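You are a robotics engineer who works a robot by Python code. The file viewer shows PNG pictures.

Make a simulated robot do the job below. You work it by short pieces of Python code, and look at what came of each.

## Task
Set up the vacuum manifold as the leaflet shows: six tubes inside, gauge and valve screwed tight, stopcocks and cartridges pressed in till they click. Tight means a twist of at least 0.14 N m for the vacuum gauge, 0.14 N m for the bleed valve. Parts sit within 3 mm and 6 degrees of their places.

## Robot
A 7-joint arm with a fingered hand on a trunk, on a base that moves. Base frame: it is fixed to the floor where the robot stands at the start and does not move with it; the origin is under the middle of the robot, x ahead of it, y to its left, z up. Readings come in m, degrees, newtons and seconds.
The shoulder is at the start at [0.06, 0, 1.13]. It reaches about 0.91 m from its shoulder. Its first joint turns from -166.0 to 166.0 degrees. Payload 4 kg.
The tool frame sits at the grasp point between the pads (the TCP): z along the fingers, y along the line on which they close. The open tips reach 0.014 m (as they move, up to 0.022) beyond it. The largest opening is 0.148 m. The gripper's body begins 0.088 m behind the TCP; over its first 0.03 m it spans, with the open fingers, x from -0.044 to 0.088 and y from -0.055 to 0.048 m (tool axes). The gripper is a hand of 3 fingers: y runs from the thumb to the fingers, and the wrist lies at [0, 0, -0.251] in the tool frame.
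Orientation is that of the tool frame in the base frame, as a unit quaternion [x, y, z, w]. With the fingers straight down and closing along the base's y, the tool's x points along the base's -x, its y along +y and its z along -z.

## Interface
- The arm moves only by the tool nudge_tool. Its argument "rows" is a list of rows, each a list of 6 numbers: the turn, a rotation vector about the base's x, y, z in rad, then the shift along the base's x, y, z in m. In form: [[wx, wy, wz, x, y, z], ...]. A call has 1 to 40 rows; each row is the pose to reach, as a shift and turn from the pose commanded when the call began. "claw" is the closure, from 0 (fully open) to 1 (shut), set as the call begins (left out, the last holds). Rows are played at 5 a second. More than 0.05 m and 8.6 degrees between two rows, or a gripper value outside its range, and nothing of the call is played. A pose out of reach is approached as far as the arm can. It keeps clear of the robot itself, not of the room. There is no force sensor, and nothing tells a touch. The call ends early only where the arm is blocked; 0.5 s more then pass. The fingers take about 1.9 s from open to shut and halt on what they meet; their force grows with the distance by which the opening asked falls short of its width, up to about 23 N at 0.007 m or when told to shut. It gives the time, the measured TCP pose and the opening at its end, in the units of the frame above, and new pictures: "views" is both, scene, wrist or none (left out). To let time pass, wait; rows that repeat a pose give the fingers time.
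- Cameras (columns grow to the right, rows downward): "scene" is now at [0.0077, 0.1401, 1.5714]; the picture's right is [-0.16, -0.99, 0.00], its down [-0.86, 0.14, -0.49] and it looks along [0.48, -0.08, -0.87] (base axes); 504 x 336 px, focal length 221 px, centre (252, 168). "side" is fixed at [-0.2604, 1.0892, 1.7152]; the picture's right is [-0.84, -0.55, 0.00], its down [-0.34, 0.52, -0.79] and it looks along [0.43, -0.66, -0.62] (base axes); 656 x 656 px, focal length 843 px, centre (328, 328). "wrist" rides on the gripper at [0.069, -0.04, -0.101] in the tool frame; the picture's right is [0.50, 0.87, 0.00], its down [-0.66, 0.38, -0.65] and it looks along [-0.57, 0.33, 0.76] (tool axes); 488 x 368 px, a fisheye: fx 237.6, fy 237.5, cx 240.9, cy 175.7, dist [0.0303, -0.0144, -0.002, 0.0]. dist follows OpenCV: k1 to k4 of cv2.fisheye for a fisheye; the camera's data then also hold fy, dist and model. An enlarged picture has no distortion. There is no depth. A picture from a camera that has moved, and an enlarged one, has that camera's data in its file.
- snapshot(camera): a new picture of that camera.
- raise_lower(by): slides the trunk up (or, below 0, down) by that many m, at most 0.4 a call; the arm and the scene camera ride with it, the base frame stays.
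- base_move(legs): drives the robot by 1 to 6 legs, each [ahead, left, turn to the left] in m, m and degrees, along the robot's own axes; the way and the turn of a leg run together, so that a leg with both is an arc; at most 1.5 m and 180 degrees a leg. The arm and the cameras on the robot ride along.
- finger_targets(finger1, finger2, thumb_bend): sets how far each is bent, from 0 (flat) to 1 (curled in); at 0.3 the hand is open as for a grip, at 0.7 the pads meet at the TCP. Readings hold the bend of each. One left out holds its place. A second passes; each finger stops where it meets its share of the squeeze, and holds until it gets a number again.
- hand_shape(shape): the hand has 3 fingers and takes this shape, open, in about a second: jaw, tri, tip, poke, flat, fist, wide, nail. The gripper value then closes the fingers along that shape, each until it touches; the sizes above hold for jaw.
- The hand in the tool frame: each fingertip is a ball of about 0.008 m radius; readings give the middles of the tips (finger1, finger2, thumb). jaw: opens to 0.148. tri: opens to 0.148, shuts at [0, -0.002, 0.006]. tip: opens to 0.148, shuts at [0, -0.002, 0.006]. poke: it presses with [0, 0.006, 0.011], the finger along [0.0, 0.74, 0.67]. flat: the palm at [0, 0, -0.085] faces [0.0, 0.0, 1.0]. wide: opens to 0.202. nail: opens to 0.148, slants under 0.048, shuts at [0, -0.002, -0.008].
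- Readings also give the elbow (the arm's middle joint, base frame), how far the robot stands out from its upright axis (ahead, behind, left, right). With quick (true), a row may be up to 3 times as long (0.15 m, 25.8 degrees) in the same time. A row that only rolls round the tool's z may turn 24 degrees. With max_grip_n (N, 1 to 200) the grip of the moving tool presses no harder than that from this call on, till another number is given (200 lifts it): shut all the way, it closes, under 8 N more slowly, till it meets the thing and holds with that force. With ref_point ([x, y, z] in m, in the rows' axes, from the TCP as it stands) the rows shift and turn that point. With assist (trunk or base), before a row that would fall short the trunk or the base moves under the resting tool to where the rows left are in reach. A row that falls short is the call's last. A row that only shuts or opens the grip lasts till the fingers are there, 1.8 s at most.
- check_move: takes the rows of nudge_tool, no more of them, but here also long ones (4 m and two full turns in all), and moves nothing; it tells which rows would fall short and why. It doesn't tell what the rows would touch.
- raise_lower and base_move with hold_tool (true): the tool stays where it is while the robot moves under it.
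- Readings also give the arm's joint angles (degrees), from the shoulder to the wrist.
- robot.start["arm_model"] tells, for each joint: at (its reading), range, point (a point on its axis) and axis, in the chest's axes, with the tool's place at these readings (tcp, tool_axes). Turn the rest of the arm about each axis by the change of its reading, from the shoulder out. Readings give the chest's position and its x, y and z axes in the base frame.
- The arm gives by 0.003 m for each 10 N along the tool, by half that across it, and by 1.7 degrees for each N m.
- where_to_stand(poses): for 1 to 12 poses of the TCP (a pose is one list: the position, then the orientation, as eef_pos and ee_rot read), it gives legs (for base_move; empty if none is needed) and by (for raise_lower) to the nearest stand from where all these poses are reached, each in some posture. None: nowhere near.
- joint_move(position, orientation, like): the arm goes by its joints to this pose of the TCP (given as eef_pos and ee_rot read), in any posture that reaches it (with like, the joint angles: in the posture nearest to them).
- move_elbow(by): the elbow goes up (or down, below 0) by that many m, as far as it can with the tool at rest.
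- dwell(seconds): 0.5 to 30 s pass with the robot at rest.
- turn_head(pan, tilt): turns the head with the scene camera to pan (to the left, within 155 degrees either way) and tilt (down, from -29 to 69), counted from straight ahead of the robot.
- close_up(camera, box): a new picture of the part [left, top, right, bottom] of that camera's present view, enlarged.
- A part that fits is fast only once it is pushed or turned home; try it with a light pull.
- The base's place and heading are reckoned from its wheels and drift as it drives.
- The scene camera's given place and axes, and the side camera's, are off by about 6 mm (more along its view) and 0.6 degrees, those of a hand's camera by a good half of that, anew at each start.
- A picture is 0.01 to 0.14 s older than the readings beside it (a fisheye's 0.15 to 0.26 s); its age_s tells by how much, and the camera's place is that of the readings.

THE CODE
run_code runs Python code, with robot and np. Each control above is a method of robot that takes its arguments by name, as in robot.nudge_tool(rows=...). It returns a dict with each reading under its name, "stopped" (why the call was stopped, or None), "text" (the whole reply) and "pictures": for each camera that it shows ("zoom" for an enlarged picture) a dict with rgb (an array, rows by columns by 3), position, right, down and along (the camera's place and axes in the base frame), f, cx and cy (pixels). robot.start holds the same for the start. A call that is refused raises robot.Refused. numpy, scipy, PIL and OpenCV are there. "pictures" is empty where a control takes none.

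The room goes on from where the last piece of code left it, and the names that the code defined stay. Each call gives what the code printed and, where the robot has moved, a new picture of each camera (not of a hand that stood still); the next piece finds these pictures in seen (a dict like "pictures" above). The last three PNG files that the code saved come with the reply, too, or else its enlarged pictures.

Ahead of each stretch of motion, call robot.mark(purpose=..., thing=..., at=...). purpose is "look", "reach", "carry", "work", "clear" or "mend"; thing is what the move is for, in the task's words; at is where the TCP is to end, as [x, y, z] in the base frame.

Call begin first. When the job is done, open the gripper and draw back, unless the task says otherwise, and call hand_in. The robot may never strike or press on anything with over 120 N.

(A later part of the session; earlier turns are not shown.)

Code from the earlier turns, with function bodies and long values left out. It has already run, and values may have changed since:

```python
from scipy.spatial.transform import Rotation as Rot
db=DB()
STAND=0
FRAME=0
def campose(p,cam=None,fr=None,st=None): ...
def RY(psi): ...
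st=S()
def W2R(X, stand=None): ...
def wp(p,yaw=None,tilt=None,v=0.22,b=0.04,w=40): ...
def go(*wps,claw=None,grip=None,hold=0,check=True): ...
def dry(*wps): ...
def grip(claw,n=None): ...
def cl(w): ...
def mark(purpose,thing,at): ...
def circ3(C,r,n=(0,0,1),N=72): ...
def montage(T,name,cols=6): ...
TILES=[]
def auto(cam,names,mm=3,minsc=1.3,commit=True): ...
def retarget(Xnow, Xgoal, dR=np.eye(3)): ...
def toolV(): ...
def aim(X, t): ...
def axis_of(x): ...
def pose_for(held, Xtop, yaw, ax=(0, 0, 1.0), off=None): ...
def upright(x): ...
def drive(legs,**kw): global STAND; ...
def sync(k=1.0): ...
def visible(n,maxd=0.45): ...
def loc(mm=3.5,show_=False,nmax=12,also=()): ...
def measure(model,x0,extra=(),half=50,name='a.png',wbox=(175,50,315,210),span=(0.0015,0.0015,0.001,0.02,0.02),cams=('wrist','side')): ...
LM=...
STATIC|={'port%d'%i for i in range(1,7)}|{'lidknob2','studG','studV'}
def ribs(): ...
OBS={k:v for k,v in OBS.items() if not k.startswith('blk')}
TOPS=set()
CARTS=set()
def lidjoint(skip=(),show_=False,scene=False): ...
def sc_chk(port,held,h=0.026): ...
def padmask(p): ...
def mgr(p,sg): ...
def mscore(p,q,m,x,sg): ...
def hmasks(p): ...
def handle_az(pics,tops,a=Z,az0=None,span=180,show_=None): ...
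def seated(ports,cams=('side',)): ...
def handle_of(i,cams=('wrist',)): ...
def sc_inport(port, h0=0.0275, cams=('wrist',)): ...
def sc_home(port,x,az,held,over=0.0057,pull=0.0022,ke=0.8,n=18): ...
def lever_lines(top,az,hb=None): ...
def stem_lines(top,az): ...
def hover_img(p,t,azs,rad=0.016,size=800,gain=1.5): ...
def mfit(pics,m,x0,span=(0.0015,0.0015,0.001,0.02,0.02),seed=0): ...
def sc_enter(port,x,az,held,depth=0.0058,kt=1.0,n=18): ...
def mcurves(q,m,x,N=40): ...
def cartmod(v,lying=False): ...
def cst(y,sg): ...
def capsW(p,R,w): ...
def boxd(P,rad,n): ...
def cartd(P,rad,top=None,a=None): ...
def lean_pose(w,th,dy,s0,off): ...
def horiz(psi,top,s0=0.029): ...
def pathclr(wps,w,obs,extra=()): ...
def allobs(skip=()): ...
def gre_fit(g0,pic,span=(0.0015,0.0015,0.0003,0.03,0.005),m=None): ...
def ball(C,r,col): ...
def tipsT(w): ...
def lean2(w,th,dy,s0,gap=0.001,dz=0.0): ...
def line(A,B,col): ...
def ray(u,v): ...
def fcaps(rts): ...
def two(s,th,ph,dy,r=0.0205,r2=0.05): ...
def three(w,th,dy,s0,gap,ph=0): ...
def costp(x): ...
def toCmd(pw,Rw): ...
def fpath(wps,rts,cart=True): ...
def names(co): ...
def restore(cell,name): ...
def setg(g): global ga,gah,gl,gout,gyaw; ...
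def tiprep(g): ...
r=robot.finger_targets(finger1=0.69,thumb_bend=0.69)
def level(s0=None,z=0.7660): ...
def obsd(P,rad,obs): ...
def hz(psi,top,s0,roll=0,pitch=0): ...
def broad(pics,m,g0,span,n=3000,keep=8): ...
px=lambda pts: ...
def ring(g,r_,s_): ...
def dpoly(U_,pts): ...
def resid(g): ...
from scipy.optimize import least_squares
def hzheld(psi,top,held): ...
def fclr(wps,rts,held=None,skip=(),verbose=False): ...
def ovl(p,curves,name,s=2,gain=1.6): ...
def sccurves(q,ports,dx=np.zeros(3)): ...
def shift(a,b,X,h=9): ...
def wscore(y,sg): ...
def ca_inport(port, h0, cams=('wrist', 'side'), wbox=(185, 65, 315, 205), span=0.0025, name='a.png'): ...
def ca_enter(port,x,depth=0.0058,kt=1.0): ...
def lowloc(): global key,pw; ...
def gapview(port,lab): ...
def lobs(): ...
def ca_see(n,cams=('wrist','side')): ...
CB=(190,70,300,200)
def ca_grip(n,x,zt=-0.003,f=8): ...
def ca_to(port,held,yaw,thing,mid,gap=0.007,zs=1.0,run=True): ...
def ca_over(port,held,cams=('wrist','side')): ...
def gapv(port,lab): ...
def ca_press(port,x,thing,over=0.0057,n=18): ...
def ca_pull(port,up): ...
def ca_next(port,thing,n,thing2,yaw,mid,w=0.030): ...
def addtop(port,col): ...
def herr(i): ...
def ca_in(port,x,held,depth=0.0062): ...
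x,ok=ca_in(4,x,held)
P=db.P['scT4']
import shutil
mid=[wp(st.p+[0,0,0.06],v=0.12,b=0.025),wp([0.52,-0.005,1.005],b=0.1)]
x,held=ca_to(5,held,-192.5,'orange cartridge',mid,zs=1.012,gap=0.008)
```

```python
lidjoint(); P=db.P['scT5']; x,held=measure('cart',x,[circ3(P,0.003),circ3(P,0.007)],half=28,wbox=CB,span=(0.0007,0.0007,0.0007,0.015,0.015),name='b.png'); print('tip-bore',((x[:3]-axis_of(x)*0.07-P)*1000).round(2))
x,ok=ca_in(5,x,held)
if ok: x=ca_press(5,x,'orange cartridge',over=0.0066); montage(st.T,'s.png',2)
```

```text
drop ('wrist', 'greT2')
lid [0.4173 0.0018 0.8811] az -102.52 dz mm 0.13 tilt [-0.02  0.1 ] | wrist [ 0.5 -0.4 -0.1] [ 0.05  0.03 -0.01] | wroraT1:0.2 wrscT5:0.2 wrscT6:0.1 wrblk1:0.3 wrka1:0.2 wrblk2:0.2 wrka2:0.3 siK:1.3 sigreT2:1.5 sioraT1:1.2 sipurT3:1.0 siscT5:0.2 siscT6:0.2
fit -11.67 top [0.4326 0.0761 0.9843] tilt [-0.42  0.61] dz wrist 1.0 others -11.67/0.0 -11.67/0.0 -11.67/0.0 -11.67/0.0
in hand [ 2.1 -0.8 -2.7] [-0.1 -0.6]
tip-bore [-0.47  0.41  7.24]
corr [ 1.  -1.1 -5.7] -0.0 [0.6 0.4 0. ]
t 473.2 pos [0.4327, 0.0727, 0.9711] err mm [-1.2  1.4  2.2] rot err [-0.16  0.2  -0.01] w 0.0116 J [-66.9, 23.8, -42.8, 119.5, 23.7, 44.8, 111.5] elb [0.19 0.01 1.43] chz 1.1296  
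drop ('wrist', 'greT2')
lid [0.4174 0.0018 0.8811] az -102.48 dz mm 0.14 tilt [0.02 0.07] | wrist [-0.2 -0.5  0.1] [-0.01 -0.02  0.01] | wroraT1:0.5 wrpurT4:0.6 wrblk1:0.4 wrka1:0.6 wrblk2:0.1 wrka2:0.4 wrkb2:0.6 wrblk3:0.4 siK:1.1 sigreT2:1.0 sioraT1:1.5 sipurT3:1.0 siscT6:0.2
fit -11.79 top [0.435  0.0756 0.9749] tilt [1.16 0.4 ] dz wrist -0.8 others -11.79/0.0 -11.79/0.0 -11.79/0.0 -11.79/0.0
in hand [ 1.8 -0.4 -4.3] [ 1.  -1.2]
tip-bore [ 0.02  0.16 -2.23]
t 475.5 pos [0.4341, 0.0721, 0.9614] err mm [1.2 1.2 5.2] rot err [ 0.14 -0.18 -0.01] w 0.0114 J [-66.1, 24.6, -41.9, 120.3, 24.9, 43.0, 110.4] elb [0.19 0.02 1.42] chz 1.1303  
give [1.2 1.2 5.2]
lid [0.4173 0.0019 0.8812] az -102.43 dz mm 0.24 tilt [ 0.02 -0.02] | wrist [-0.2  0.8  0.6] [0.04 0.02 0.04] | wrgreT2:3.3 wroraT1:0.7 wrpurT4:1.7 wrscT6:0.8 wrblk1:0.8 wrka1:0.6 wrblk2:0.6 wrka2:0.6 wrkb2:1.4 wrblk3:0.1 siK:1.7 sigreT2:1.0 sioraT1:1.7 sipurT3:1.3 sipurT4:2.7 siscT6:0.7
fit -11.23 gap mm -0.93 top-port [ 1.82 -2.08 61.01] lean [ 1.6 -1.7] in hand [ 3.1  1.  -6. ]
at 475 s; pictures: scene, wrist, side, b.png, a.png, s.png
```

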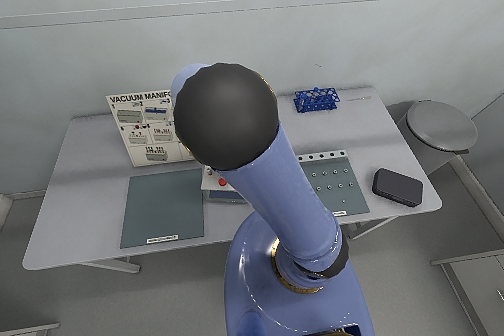

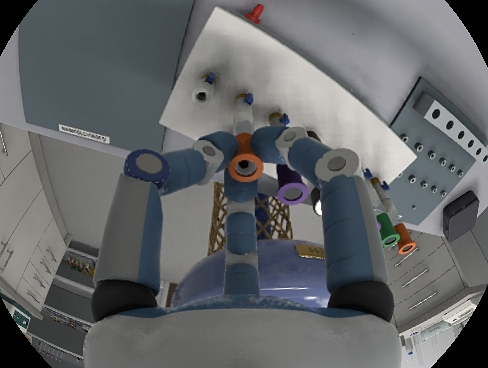

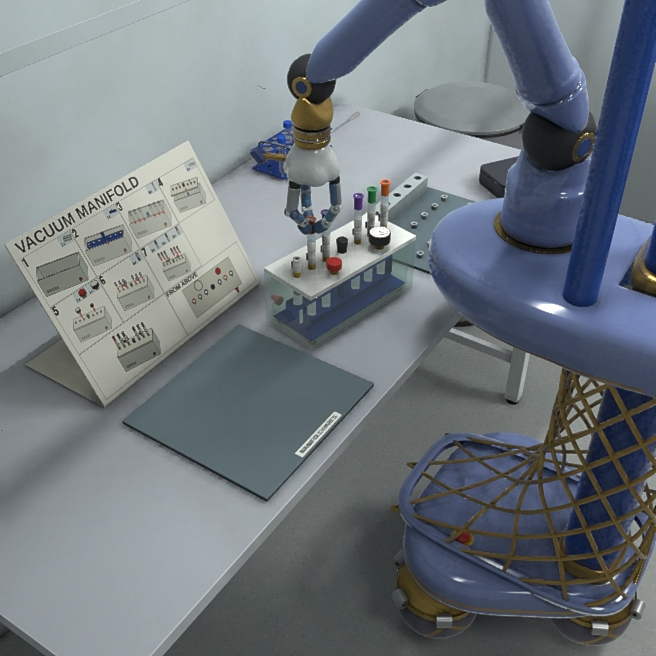

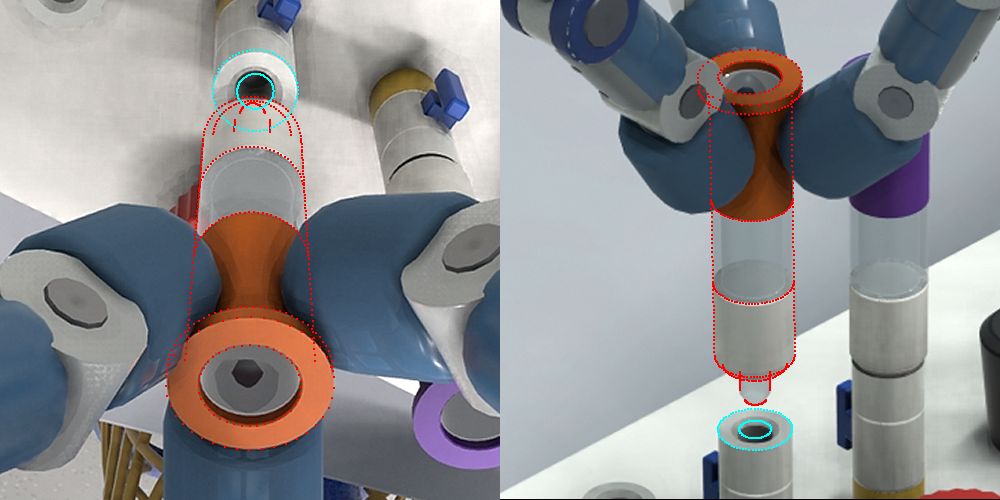

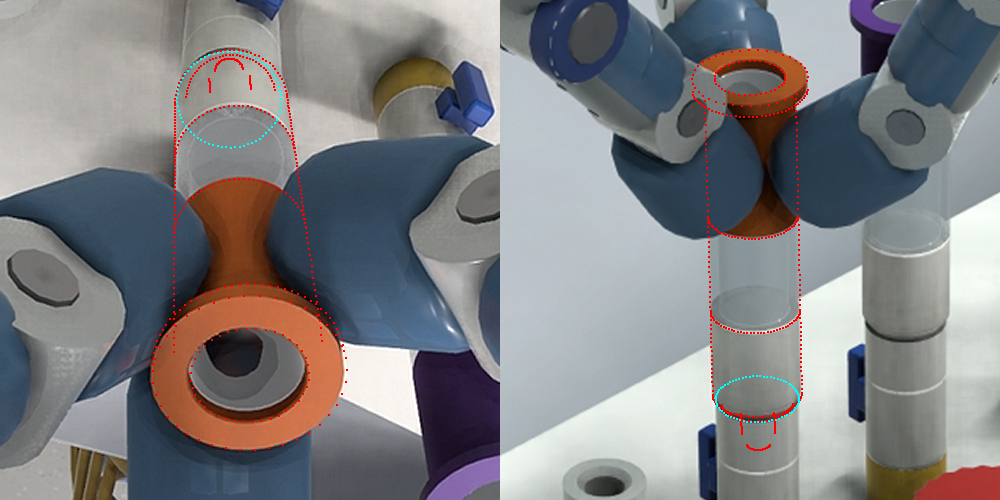

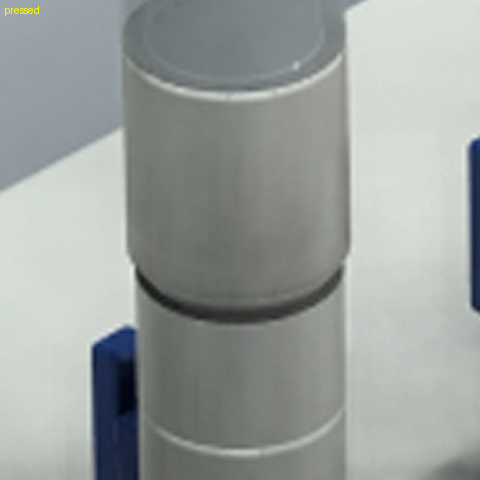

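```python
go(wp(st.p+[-0.001,0.0008,0.0105],v=0.012),hold=2,claw=1.0,grip=1.5); st.T+=gapv(5,'pulled'); lidjoint(); x=ca_inport(5,0.0622,wbox=CB); montage(st.T,'s.png',2)
```

```text
t 477.0 pos [0.4308, 0.0735, 0.9654] err mm [-1.1  1.8 -1.3] rot err [-0.06  0.07  0.1 ] w 0.0117 J [-66.9, 23.9, -42.4, 120.2, 24.1, 43.8, 111.3] elb [0.19 0.02 1.43] chz 1.1299  
drop ('wrist', 'greT2')
lid [0.4174 0.0018 0.8812] az -102.48 dz mm 0.18 tilt [-0.01 -0.04] | wrist [ 0.8  0.1 -0.2] [ 0.01  0.06 -0.05] | wroraT1:0.8 wrpurT4:2.6 wrscT6:2.0 wrblk1:0.3 wrka1:0.4 wrblk2:0.4 wrka2:0.0 wrkb2:1.1 wrblk3:0.3 siK:1.7 sigreT2:0.9 sioraT1:1.6 sipurT3:1.2 sipurT4:2.8 siscT6:0.8
fit -11.95 gap mm -0.27 top-port [-0.48 -0.29 61.73] lean [-0.5 -0.3] in hand [ 2.7  0.5 -2.9]
at 477 s; pictures: scene, wrist, side, a.png, s.png
```

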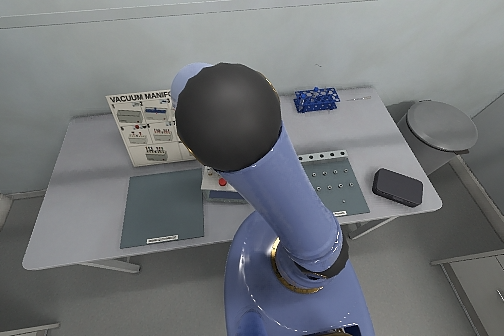

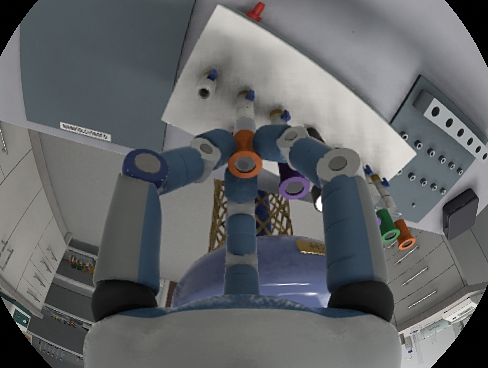

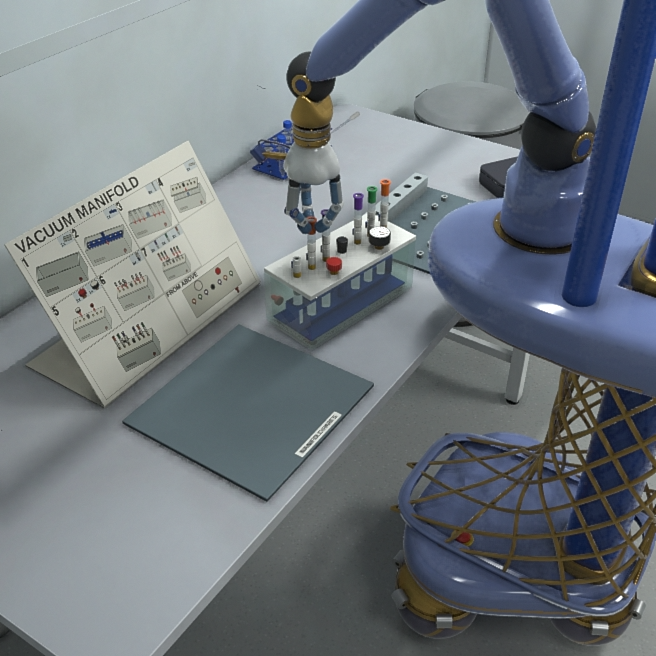

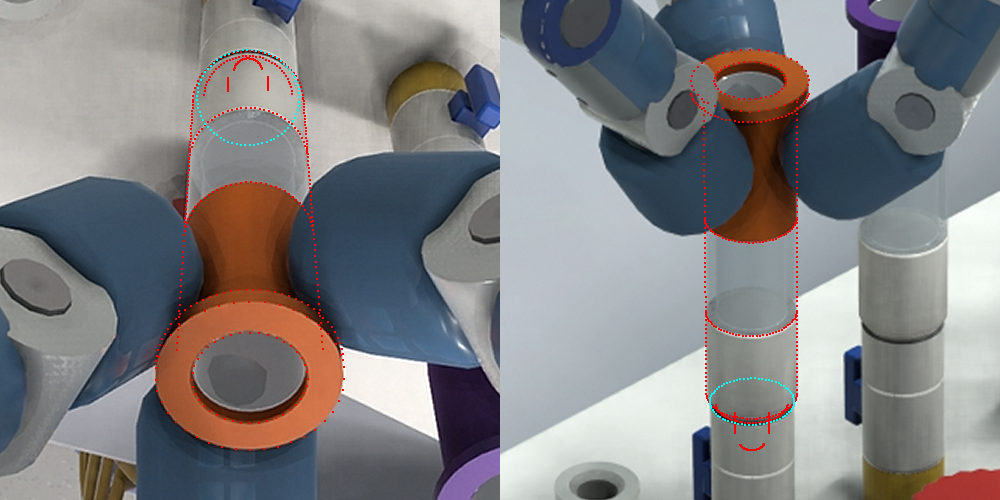

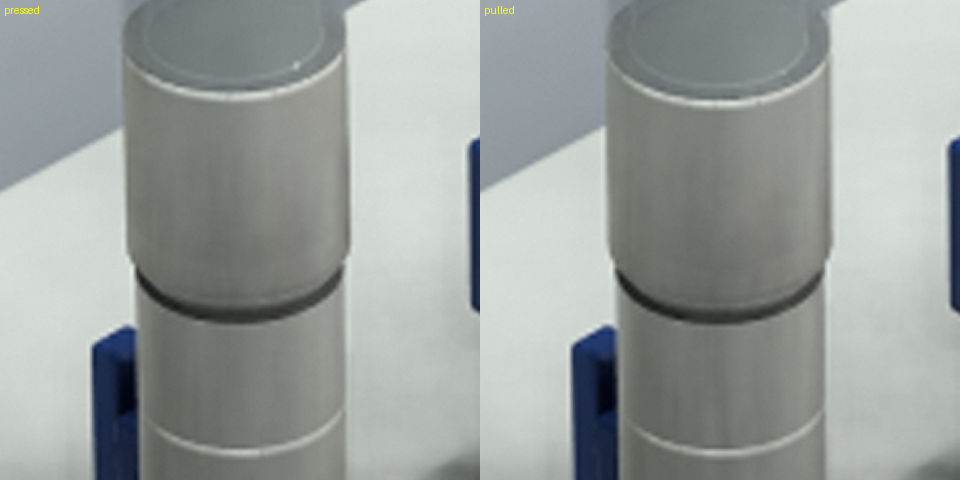

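```python
print(st.r['robot x, y, heading'],db.stand,st.r['stands out'])
qd=lambda yaw: list(Rot.from_matrix(RY(yaw)).as_quat())
for yaw in (-192.5,-222,-252):
    print(yaw,robot.where_to_stand(poses=[list(W2R(db.P['gre1'])+[0,0,-0.003])+qd(yaw),list(W2R(db.P['gre1'])+[0,0,0.1])+qd(yaw),list(W2R(db.P['scT6'])+[0,0,0.06])+qd(-192.5)])['text'][:300])
```

```text
[0.0408, -0.1254, -0.6] {0: array([0., 0., 0.]), 1: array([-0.0006,  0.0004,  0.0021]), 2: array([-0.0003,  0.0007,  0.0039]), 3: array([ 0.0008, -0.0026,  0.0074]), 4: array([ 0.0004, -0.0017,  0.0104])} [0.491, 0.333, 0.326, 0.318]
-192.5 legs: [[-0.075, 0.0, 0.0]]
by: 0.0
-222 legs: [[-0.075, 0.0, 0.0]]
by: 0.0
-252 legs: [[-0.075, 0.0, 0.0]]
by: 0.0
at 477 s; pictures: scene, wrist, side
```

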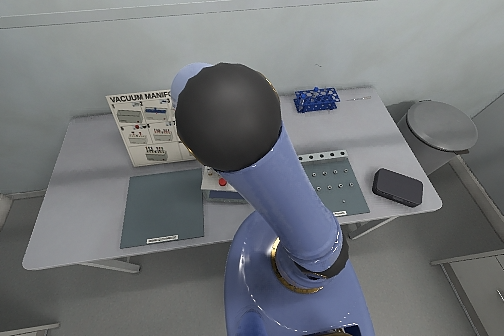

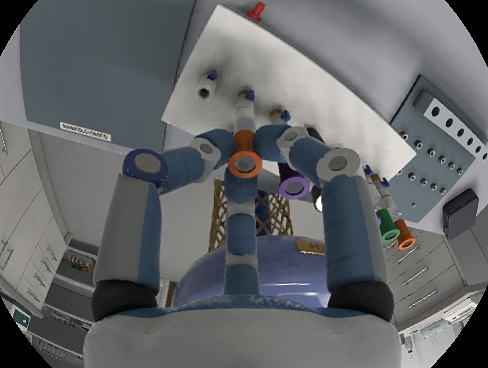

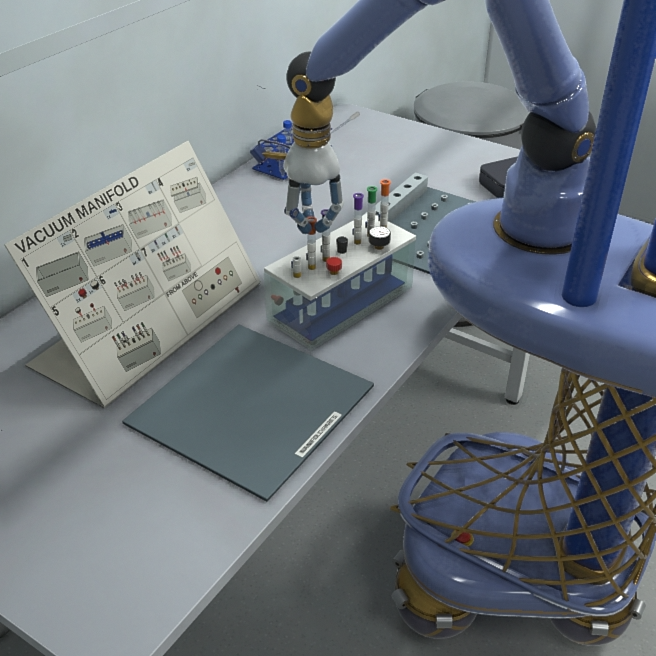

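```python
CARTS.add(5); addtop(5,'ora'); LM['ct5']=LM['sct5']+[0,0,0.0617]
mark('clear','orange cartridge',st.p+[0,0,0.05]); go(wp(st.p+[0.001,0,-0.0008],v=0.01),claw=cl(0.030),grip=200); assert st.r['width']>0.026
go(wp(st.p+[0,0,0.052],v=0.12))
mark('reach','green cartridge',W2R(db.P['gre1'])-[0,0,0.003]); r=drive([[-0.12,0,0]]); print(r['stopped']); sync()
loc(mm=7); print(st.p,st.yaw)
```

```text
t 477.7 pos [0.4324, 0.0735, 0.9676] err mm [-0.5  1.8  1.7] rot err [-0.06  0.07  0.1 ] w 0.0134 J [-66.7, 24.1, -42.3, 120.0, 24.2, 43.9, 111.2] elb [0.19 0.02 1.43] chz 1.13  
Traceback (most recent call last):
  File "code244", line 3, in <module>
    mark('clear','orange cartridge',st.p+[0,0,0.05]); go(wp(st.p+[0.001,0,-0.0008],v=0.01),claw=cl(0.030),grip=200); assert st.r['width']>0.026
                                                                                                                            ^^^^^^^^^^^^^^^^^^^
AssertionError
at 478 s; pictures: scene, wrist, side
```

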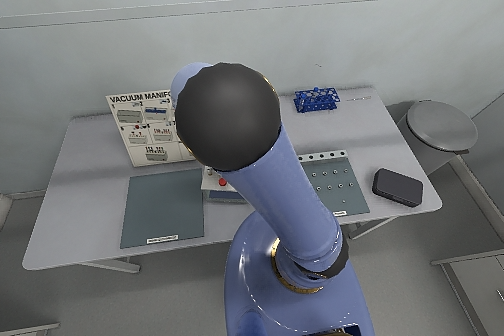

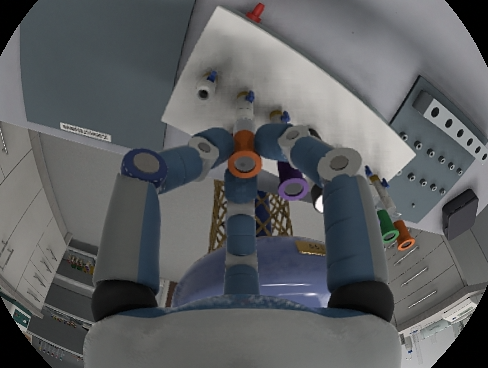

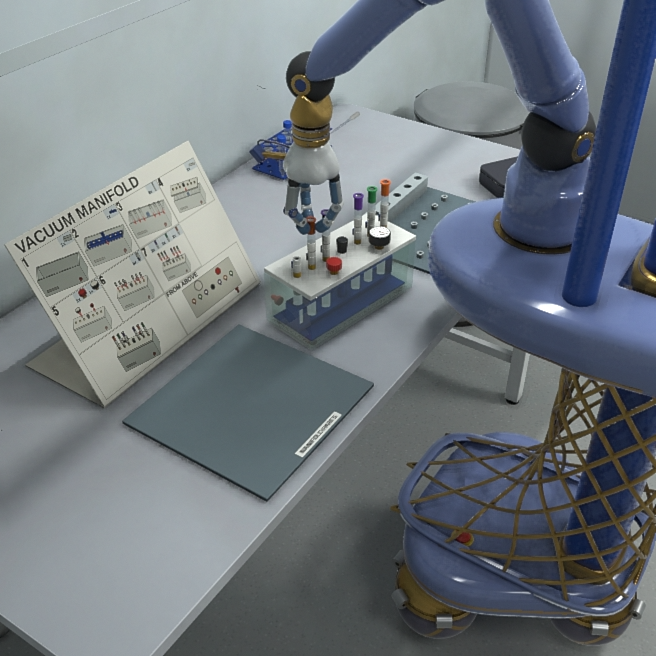

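```python
grip(cl(0.031)); assert st.r['width']>0.026
go(wp(st.p+[0,0,0.052],v=0.12))
mark('reach','green cartridge',W2R(db.P['gre1'])-[0,0,0.003]); r=drive([[-0.12,0,0]]); print(r['stopped']); sync()
loc(mm=7); print(st.p,st.yaw)
```

```text
t 478.5 pos [0.4324, 0.0735, 0.9674] err mm [-0.5  1.8  1.5] rot err [-0.06  0.07  0.1 ] w 0.0311 J [-66.7, 24.1, -42.3, 120.0, 24.2, 43.8, 111.2] elb [0.19 0.02 1.43] chz 1.13  
t 479.7 pos [0.4319, 0.0739, 1.0164] err mm [-1.   2.2 -1.5] rot err [ 0.05  0.06 -0.01] w 0.0309 J [-70.6, 18.2, -46.1, 116.9, 17.5, 51.2, 116.9] elb [ 0.17 -0.01  1.44] chz 1.13  
t 481.3 pos [0.3158, 0.0719, 1.0161] err mm [ 0.2  1.9 -1.8] rot err [-0.06  0.08 -0.04] w 0.0309 J [-70.5, 18.2, -46.1, 116.9, 17.6, 51.2, 116.9] elb [ 0.05 -0.01  1.44] chz 1.1294  
[0.0408, -0.1254, -0.6] [-0.0772, -0.1257, -0.8]
None
locate [0. 0. 0.] [0. 0. 0.]  rejected []
[0.3158 0.0719 1.0161] -192.7433070135613
at 481 s; pictures: scene, wrist, side
```

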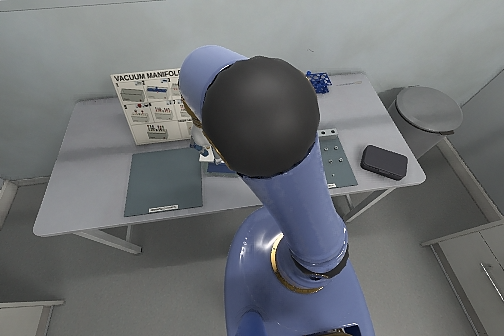

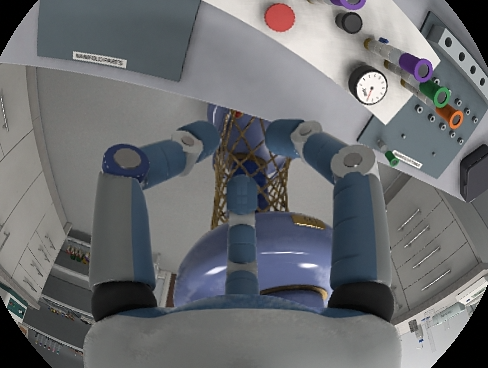

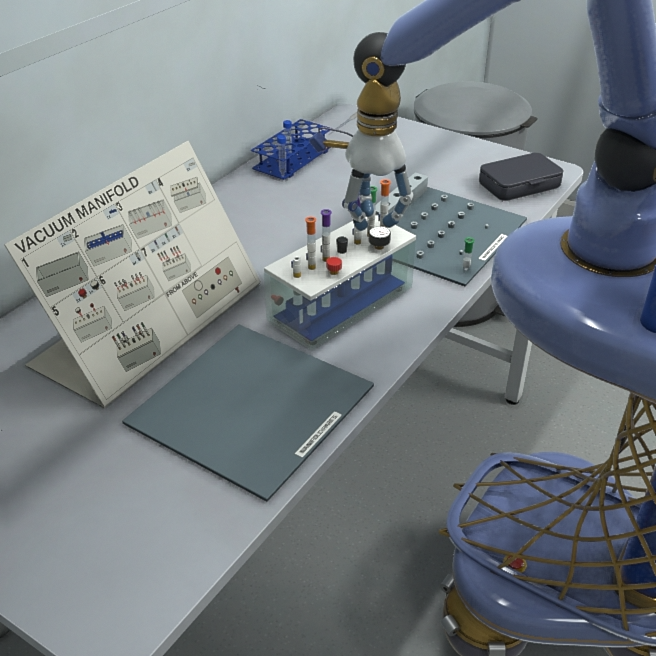

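```python
db.fr.pop(('wrist',FRAME),None); db.fr.pop(('scene',FRAME),None)
ob=[]
for cam,names,ms in (('scene',sorted(STATIC),1.55),('wrist',sorted(STATIC)+['purT3','greT2','oraT1','lidknob3'],1.8)):
    for n_,(p_,uv,sc_,e_) in auto(cam,names,mm=6,commit=False).items():
        if sc_>ms: ob.append((cam,n_,p_,uv)); print(cam,n_,round(sc_,2),(e_*1000).round(1))
TILES.clear(); s0_=db.stand[STAND].copy()
def rs_(y):
    db.stand[STAND]=s0_+y; r_=[]
    for cam,n_,p_,uv in ob:
        o_,Rc=campose(p_); k=(db.P[n_]-o_)@Rc; r_+=list((k[:2]/k[2]*p_['f']+[p_['cx'],p_['cy']]-uv)/(p_['f']/k[2])*1000)
    return np.r_[r_,y/[0.005,0.005,0.008]]
sol=least_squares(rs_,np.zeros(3),x_scale=1e-3,loss='soft_l1',f_scale=0.8); e_=rs_(sol.x); print(sol.x,np.linalg.norm(e_[:-3].reshape(-1,2),axis=1).round(1))
X_=W2R(db.P['gre1']); W_=[wp([0.30,-0.10,1.0],-205,[0,0,0],b=0.08),wp(X_+[0,0,0.085],-215,[0,0,0],b=0.03),wp(X_+[0,0,0.026],v=0.1)]
fclr(W_,[0.0235]*3); dry(*W_)
```

```text
scene blk4 2.66 [-8.8 -4.5  0. ]
scene blk5 4.57 [-0.8 -1.5  0. ]
scene blk6 4.69 [-0.8 -1.4  0. ]
scene ka4 1.77 [ 6.4 -7.8  0. ]
scene ka6 2.35 [-0.8 -1.3  0. ]
scene kb1 2.1 [-8.5 -4.8  0. ]
scene kb5 2.32 [-0.6 -1.2  0. ]
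scene kb6 2.36 [-0.8 -1.1  0. ]
blk5 out of view
blk6 out of view
wrist blk1 7.42 [ 1.8 -0.8  0. ]
wrist blk2 6.96 [ 1.8 -0.7  0. ]
wrist blk3 4.32 [ 1.7 -0.9  0. ]
wrist blk4 4.18 [ 1.7 -0.8  0. ]
wrist gre1 3.12 [ 2.4 -0.2  0. ]
wrist ka1 2.3 [ -2.3 -10.5   0. ]
wrist ka2 3.02 [ 2.1 -0.6  0. ]
wrist ka4 3.35 [ 1.9 -0.3  0. ]
wrist ka6 3.2 [ 1.8 -0.2  0. ]
wrist kb1 1.97 [-3.5 -9.   0. ]
wrist kb2 3.35 [ 2.1 -0.4  0. ]
wrist kb3 3.38 [ 2.1 -0.3  0. ]
wrist kb4 3.43 [ 2.  -0.3  0. ]
wrist kb5 3.38 [ 2.  -0.3  0. ]
wrist kb6 3.33 [ 1.9 -0.3  0. ]
wrist purT3 3.39 [ 2.  -0.9  0. ]
wrist greT2 3.21 [ 1.8 -0.2  0. ]
wrist oraT1 3.3 [ 2.1 -0.6  0. ]
wrist lidknob3 2.47 [ 2.  -1.1  0. ]
[-0.0021  0.0006  0.0021] [ 9.5  1.7  1.6  6.8  1.7 10.1  1.6  1.7  0.7  0.8  0.7  0.8  0.9  7.9  0.9  1.   1.   7.4  0.9  0.9  1.   1.   0.9  0.5  1.1  0.6  0.4]
[('gre1', 18.0, [(0.266), (-0.224), (0.853)]), ('chamber', 60.6, [(0.266), (-0.224), (0.853)]), ('c1', 61.1, [(0.301), (-0.072), (0.997)]), ('c2', 67.3, [(0.304), (-0.051), (1.003)]), ('c3', 72.3, [(0.308), (-0.009), (1.009)])]
12 every row is in reach
fingertips at the last pose, as now bent (base frame): [[0.276, -0.244, 0.847], [0.242, -0.221, 0.847], [0.279, -0.204, 0.847]]
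at 481 s; pictures: scene, wrist, side, 3622_zoom.png, 3623_zoom.png, 3624_zoom.png
```

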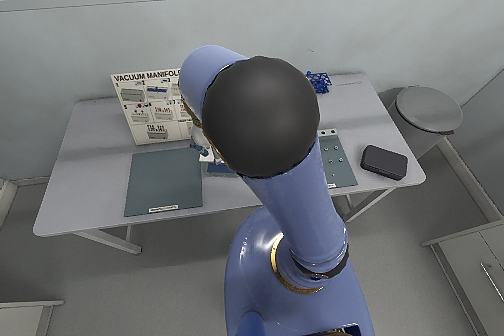

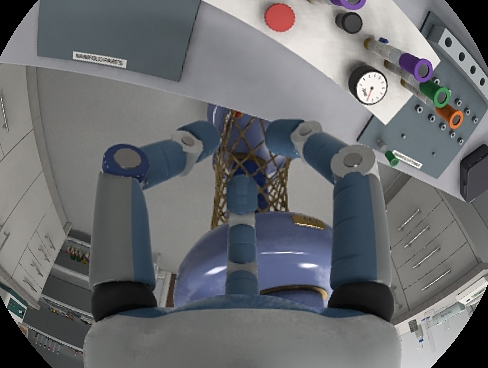

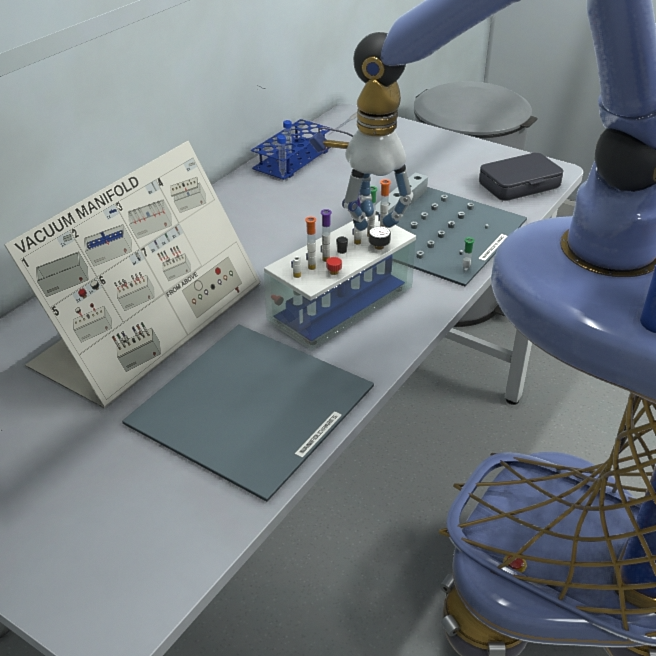

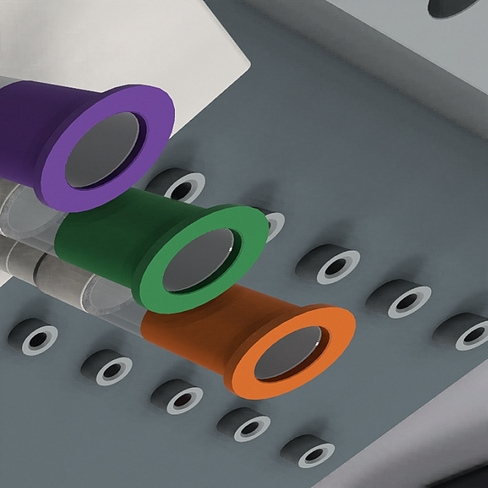

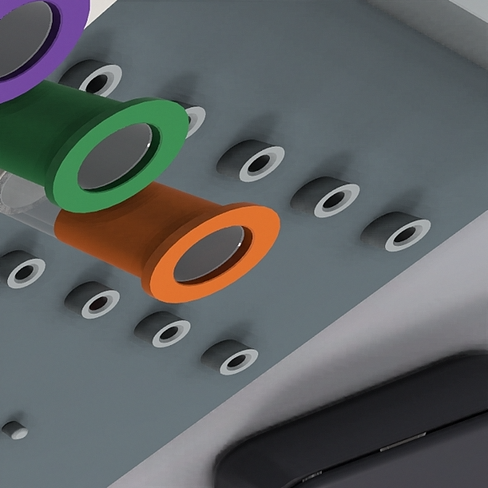

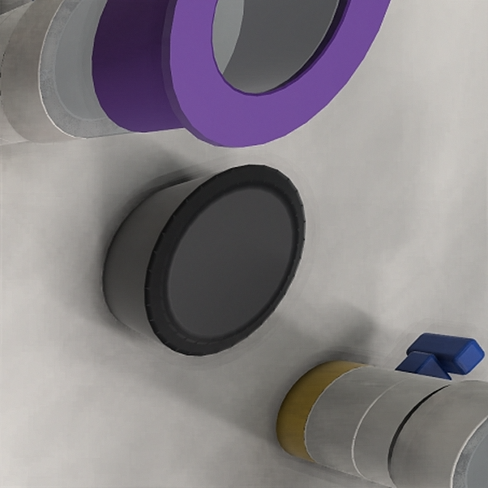

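```python
mark('reach','green cartridge',X_-[0,0,0.003]); go(*W_,hold=2); x=ca_see('gre1')
```

```text
t 484.2 pos [0.263, -0.2248, 0.8531] err mm [-2.9 -1.1  0.5] rot err [-0.15  0.29  0.09] w 0.0309 J [-8.9, 31.9, -30.3, 138.6, 49.4, 20.3, 59.2] elb [ 0.19 -0.11  1.4 ] chz 1.1294  
locate [0. 0. 0.] [0. 0. 0.]  rejected []
fit -11.95 top [ 0.267  -0.222   0.8265] tilt [-0.09 -0.05] dz wrist -0.7 others -11.95/0.0 -11.95/0.0 -11.95/0.0 -11.95/0.0
in hand [ 1.4 -1.9 26.3] [-0.3  0.4]
moved [ 0.  -0.5 -0.1]
at 484 s; pictures: scene, wrist, side, a.png
```

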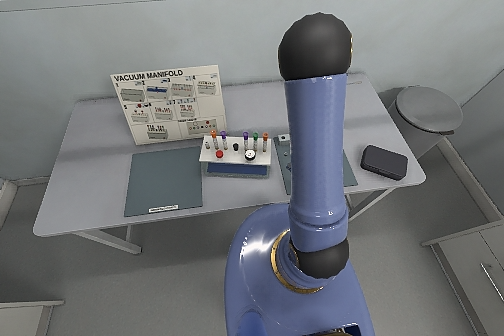

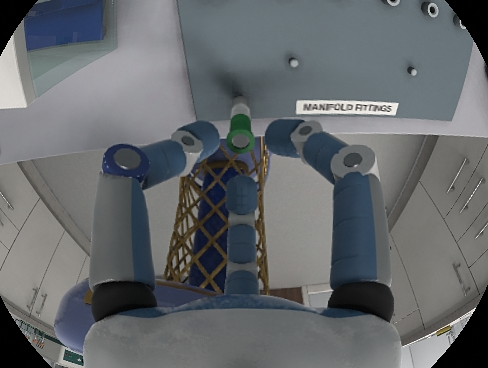

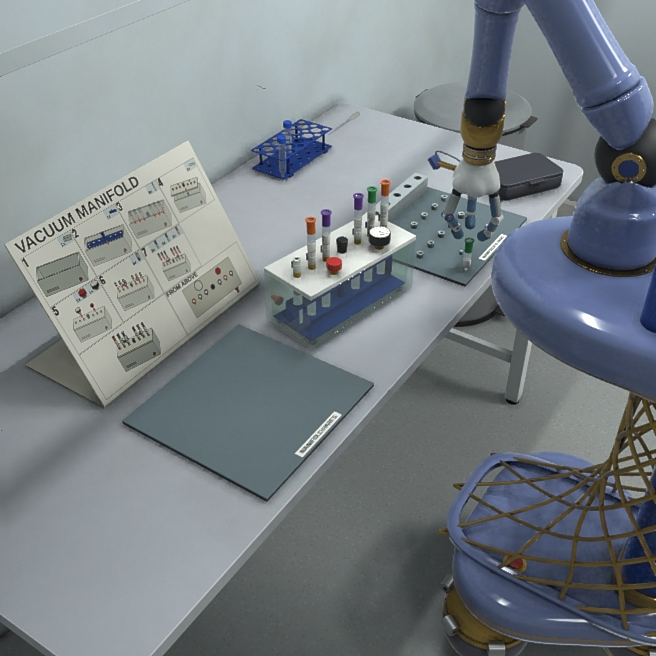

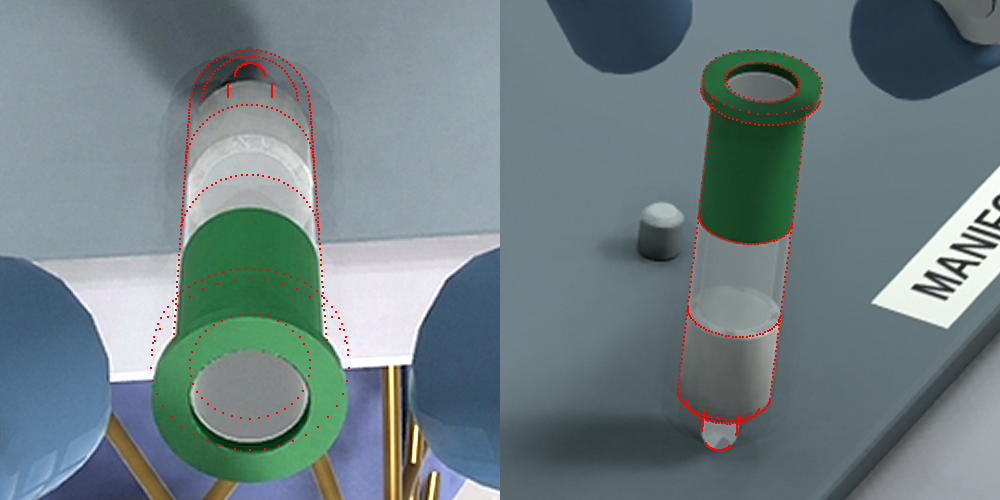

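```python
print([n_ for n_ in sorted(STATIC) if visible(n_,0.3)])
out=auto('wrist',['kb4','kb5','kb6','kb3'],mm=7,commit=False); TILES.clear()
for n_,(p_,uv,sc_,e_) in out.items(): print(n_,round(sc_,2),(e_*1000).round(1))
xw,hw_=measure('cart',x+[-0.003,0,0,0,0],wbox=(185,40,305,180),span=(0.002,0.002,0.0015,0.003,0.003),cams=('wrist',)); print('diff',((xw[:3]-x[:3])*1000).round(1))
```

```text
[]
kb4 out of view
kb3 out of view
kb5 3.26 [-3.  -0.8  0. ]
kb6 3.48 [-3.  -0.9  0. ]
fit -6.81 top [ 0.263  -0.2217  0.8257] tilt [-0.17  0.02] dz wrist -0.1 others -6.80/0.1 -6.80/0.1 -6.80/0.1 -6.80/0.2
in hand [-2.   0.1 27.1] [-0.4  0.4]
diff [-3.9  0.3 -0.8]
at 484 s; pictures: a.png
```

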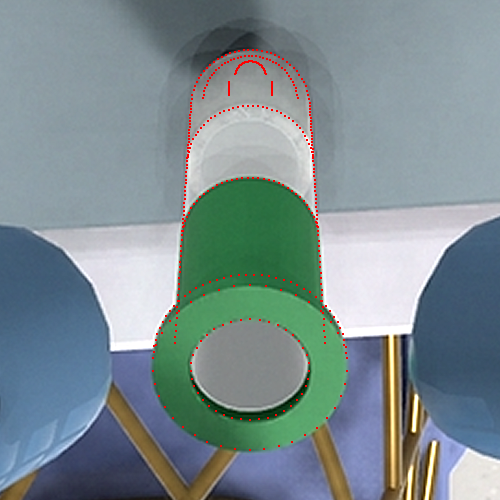

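```python
pn=aim(xw[:3]+[0.0003,0,0.0003],[0,0,-0.003]); print(((pn-st.p)*1000).round(1))
go(wp(pn+[0,0,0.019],v=0.06,b=0.004),wp(pn,v=0.05)); grip(1.0,8); STATIC.discard('gre1'); OBS.pop('gre1',None); print(st.r['fingertips'])
o,Rt=toolV(); xw,held=measure('cart',np.r_[o+Rt@[0,0,-0.0035],0,0],wbox=CB,span=(0.0012,0.0012,0.0012,0.025,0.025),cams=('wrist',))
db.stand[STAND][0]+=0.0018
mid=[wp(st.p+[0,0,0.06],v=0.12,b=0.025),wp([0.285,-0.17,0.99],-208,b=0.06),wp([0.315,0.0,1.015],-198,b=0.08),wp([0.385,0.125,1.015],-192.5,b=0.04)]
ca_to(6,held,-192.5,'green cartridge',mid,zs=1.012,gap=0.009,run=False)
```

```text
[ -1.6   1.  -29.8]
t 485.5 pos [0.2648, -0.224, 0.8241] err mm [ 0.5 -1.3  1.2] rot err [-0.15  0.29  0.09] w 0.0309 J [-1.5, 36.1, -21.5, 137.9, 56.5, 14.8, 52.6] elb [ 0.21 -0.14  1.38] chz 1.1294  
t 486.8 pos [0.2646, -0.2239, 0.824] err mm [ 0.3 -1.2  1.1] rot err [-0.15  0.29  0.09] w 0.0121 J [-1.4, 36.1, -21.3, 137.9, 56.6, 14.7, 52.4] elb [ 0.21 -0.13  1.38] chz 1.1293  
[[0.0104, 0.0052, 0.0054], [-0.0113, 0.0069, 0.0059], [0.0005, -0.0124, 0.0045]]
fit -5.24 top [ 0.2647 -0.2206  0.8272] tilt [0.04 1.34] dz wrist 0.2 others -5.24/0.5 -5.24/0.5 -5.24/0.5 -5.23/0.5
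in hand [-1.1  0.2 -3.3] [-0.9 -0.9]
[('mat', 6.4, [(0.264), (-0.223), (0.828)]), ('c5', 12.3, [(0.443), (0.105), (0.983)]), ('table', 12.5, [(0.264), (-0.223), (0.828)]), ('h6', 16.3, [(0.443), (0.105), (0.983)]), ('p5', 27.4, [(0.443), (0.105), (0.983)])]
17 every row is in reach
fingertips at the last pose, as now bent (base frame): [[0.452, 0.098, 0.977], [0.43, 0.101, 0.977], [0.446, 0.118, 0.979]]
at 487 s; pictures: scene, wrist, side, a.png
```

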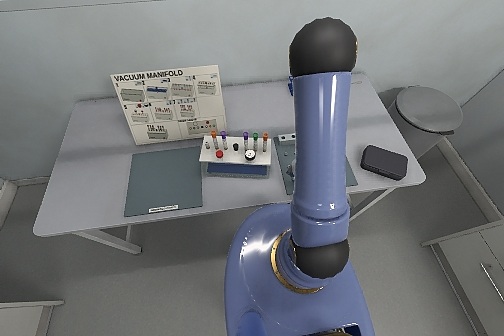

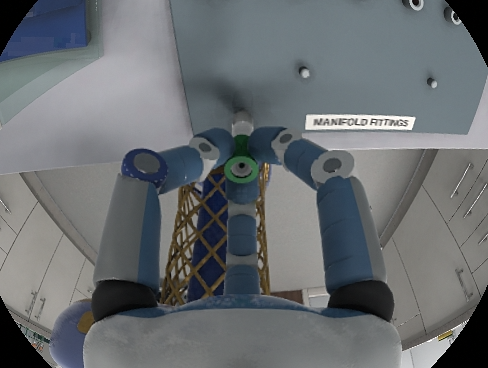

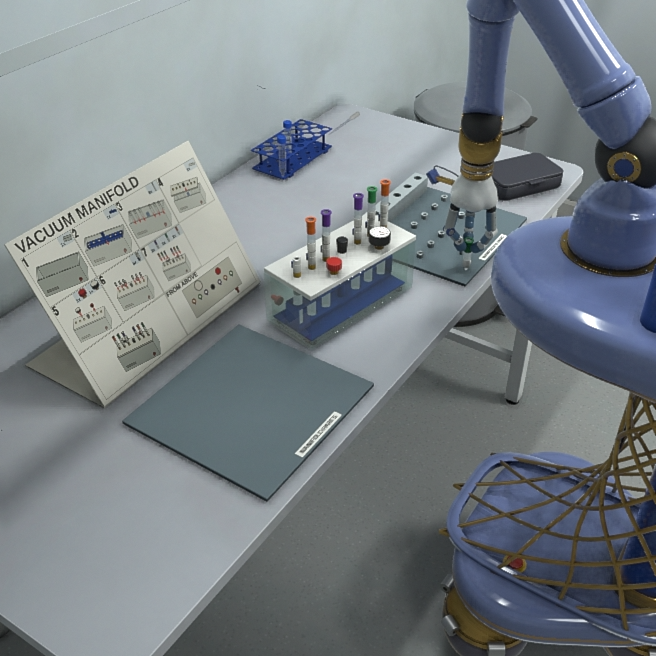

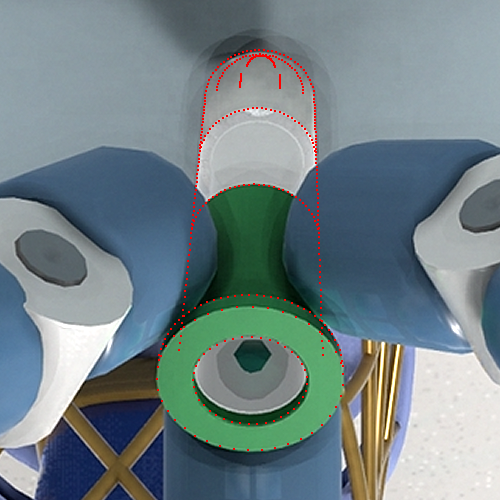

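```python
P=db.P['scT6']; pn,y_,tl=pose_for(held,P+[0,0,0.079],-192.5); mark('carry','green cartridge',pn-[0,0,0.017])
go(*mid,wp([pn[0],pn[1],1.012],y_,tl,b=0.018),wp(pn,v=0.08),hold=2)
out=auto('wrist',[n_ for n_ in ['scT6','oraT1','greT2','purT3','purT4','oraT5','lidknob3','blk1','blk2','ka1','ka2'] if visible(n_,0.5)],mm=6,commit=False); TILES.clear()
for n_,(p_,uv,sc_,e_) in out.items(): print(n_,round(sc_,2),(e_*1000).round(1))
lidjoint(); P=db.P['scT6']; o,Rt=toolV()
x,held=measure('cart',np.r_[o+Rt@held['top'],(Rt@held['ax'])[:2]],[circ3(P,0.003),circ3(P,0.007)],half=28,wbox=CB,span=(0.001,0.001,0.001,0.025,0.025)); print('tip-bore',((x[:3]-axis_of(x)*0.07-P)*1000).round(2))
```

```text
t 490.9 pos [0.4432, 0.1042, 0.9841] err mm [-0.2 -0.5  1.2] rot err [0.07 0.11 0.21] w 0.0101 J [-51.5, 40.8, -37.6, 88.0, 28.6, 61.3, 108.1] elb [0.15 0.05 1.37] chz 1.1294  
scT6 2.07 [0.5 0.4 0. ]
oraT1 3.45 [-0.5  0.2  0. ]
greT2 2.98 [-0.7  0.8  0. ]
blk1 7.49 [-0.7  0.3  0. ]
blk2 7.31 [-0.9  0.   0. ]
ka1 2.99 [-0.8  0.4  0. ]
lid [0.4176 0.0015 0.8811] az -102.52 dz mm 0.06 tilt [-0.08 -0.04] | wrist [0.6 0.1 0.1] [-0.    0.05 -0.12] | wrgreT2:2.0 wroraT1:0.8 wrscT6:1.0 wrblk1:0.5 wrka1:0.1 wrblk2:0.3 siK:2.0 sigreT2:1.4 sioraT1:0.8 sipurT3:0.8 sipurT4:3.1 siscT6:0.2
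fit -11.61 top [0.4408 0.1075 0.9888] tilt [ 1.   -3.62] dz wrist 0.4 others -11.61/0.0 -11.61/0.0 -11.61/0.0 -11.61/0.0
in hand [-0.9  1.  -4.7] [0.6 2.5]
tip-bore [-1.73  3.08 11.99]
at 491 s; pictures: scene, wrist, side, a.png
```

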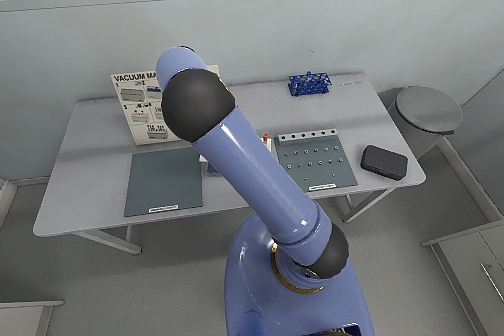

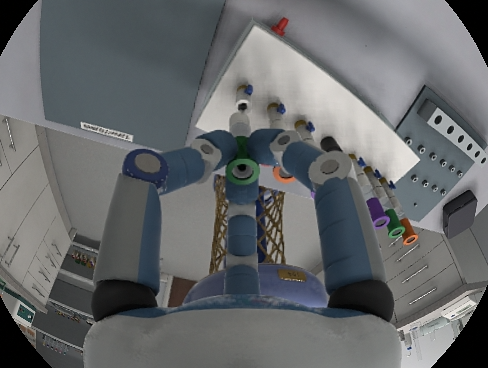

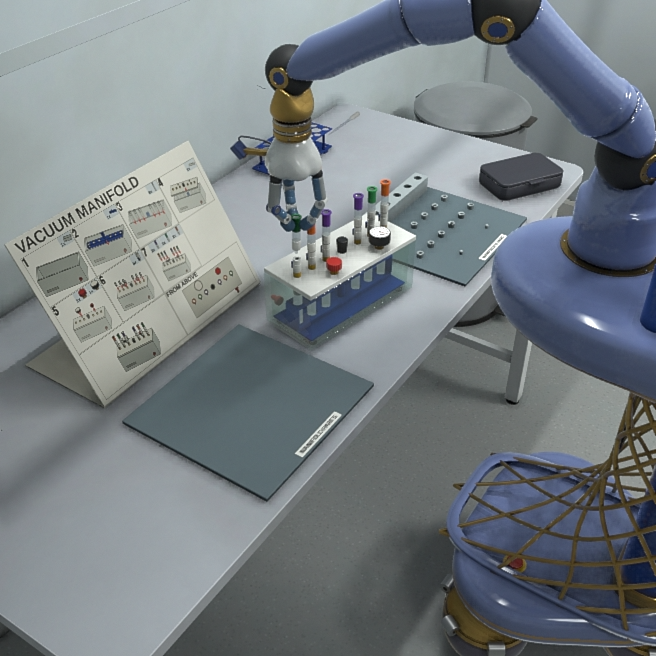

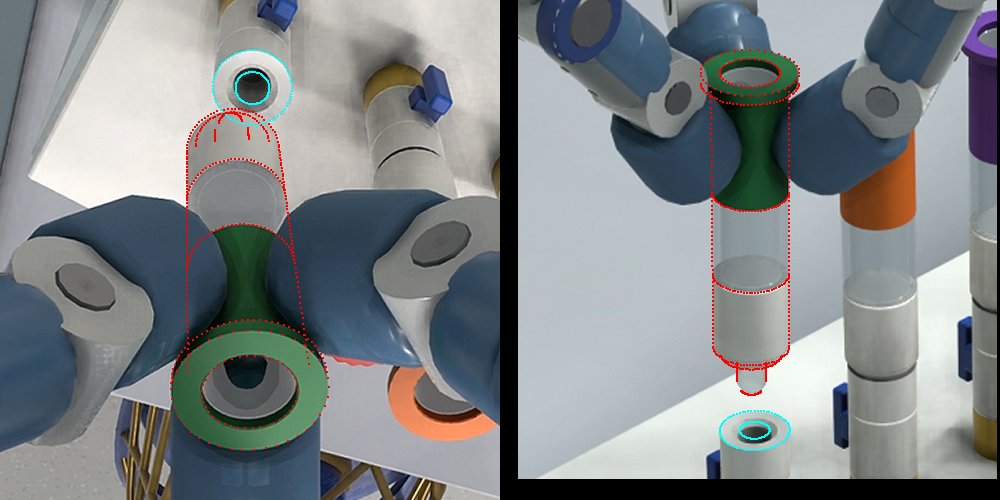

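```python
tip=x[:3]-axis_of(x)*0.070; pn,y_,tl=retarget(tip,P+[0,0,0.004],upright(x)); print(((pn-st.p)*1000).round(1),np.degrees(tl-st.tilt).round(1))
go(wp(pn,y_,tl,v=0.018,w=8),hold=2); lidjoint(); P=db.P['scT6']; o,Rt=toolV()
x,held=measure('cart',np.r_[o+Rt@held['top'],(Rt@held['ax'])[:2]],[circ3(P,0.003),circ3(P,0.007)],half=28,wbox=CB,span=(0.001,0.001,0.001,0.02,0.02),name='b.png'); e_=x[:3]-axis_of(x)*0.07-P; print('tip-bore',(e_*1000).round(2))
ok=False
if np.hypot(e_[0],e_[1])<0.002 and np.hypot(*x[3:])<0.03: x,ok=ca_in(6,x,held)
print(ok)
```

```text
[ 0.6  1.  -7.9] [-3.6 -1.   0. ]
t 492.3 pos [0.4435, 0.1047, 0.9757] err mm [-0.5 -1.   0.7] rot err [0.02 0.08 0.11] w 0.0101 J [-53.9, 42.7, -38.9, 87.3, 26.4, 60.6, 110.9] elb [0.15 0.06 1.36] chz 1.1294  
lid [0.4173 0.0018 0.8812] az -102.53 dz mm 0.25 tilt [-0.03  0.07] | wrist [-0.6 -0.3 -0.1] [-0.01  0.   -0.09] | wrgreT2:2.6 wroraT1:0.5 wroraT5:1.3 wrblk1:0.5 wrka1:0.2 wrblk2:0.4 siK:1.6 sigreT2:1.3 sioraT1:0.9 sipurT3:0.9 sipurT4:2.9 siscT6:0.2
fit -11.81 top [0.4411 0.1098 0.9804] tilt [ 0.05 -0.07] dz wrist -0.2 others -11.81/0.0 -11.81/0.0 -11.81/0.0 -11.81/0.0
in hand [-1.   1.2 -4.8] [0.8 2.5]
tip-bore [-0.08  0.82  3.27]
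corr [ 0.  -0.7 -1.8] -0.0 [-0.1 -0.   0. ]
t 493.6 pos [0.4437, 0.1062, 0.9686] err mm [-0.4  1.3  3.1] rot err [0.2  0.12 0.11] w 0.0103 J [-53.6, 43.3, -38.4, 87.8, 26.8, 59.6, 110.6] elb [0.15 0.06 1.35] chz 1.1294  
lid [0.4173 0.0018 0.8813] az -102.50 dz mm 0.25 tilt [-0.01  0.03] | wrist [-0.6  0.5  0.9] [-0.01  0.01  0.03] | wrgreT2:2.5 wroraT1:1.4 wroraT5:1.4 wrpurT3:0.7 wrblk1:0.1 wrka1:0.1 wrblk2:0.6 siK:1.8 sigreT2:1.3 sioraT1:0.8 sipurT3:0.8 sipurT4:2.3
fit -11.84 top [0.4406 0.1096 0.974 ] tilt [-0.45  0.23] dz wrist -0.1 others -11.84/0.0 -11.84/0.0 -11.84/0.0 -11.84/0.0
in hand [-0.8  1.2 -6. ] [0.2 2.2]
tip-bore [ 0.03  0.22 -3.2 ]
True
at 494 s; pictures: scene, wrist, side, b.png, a.png
```

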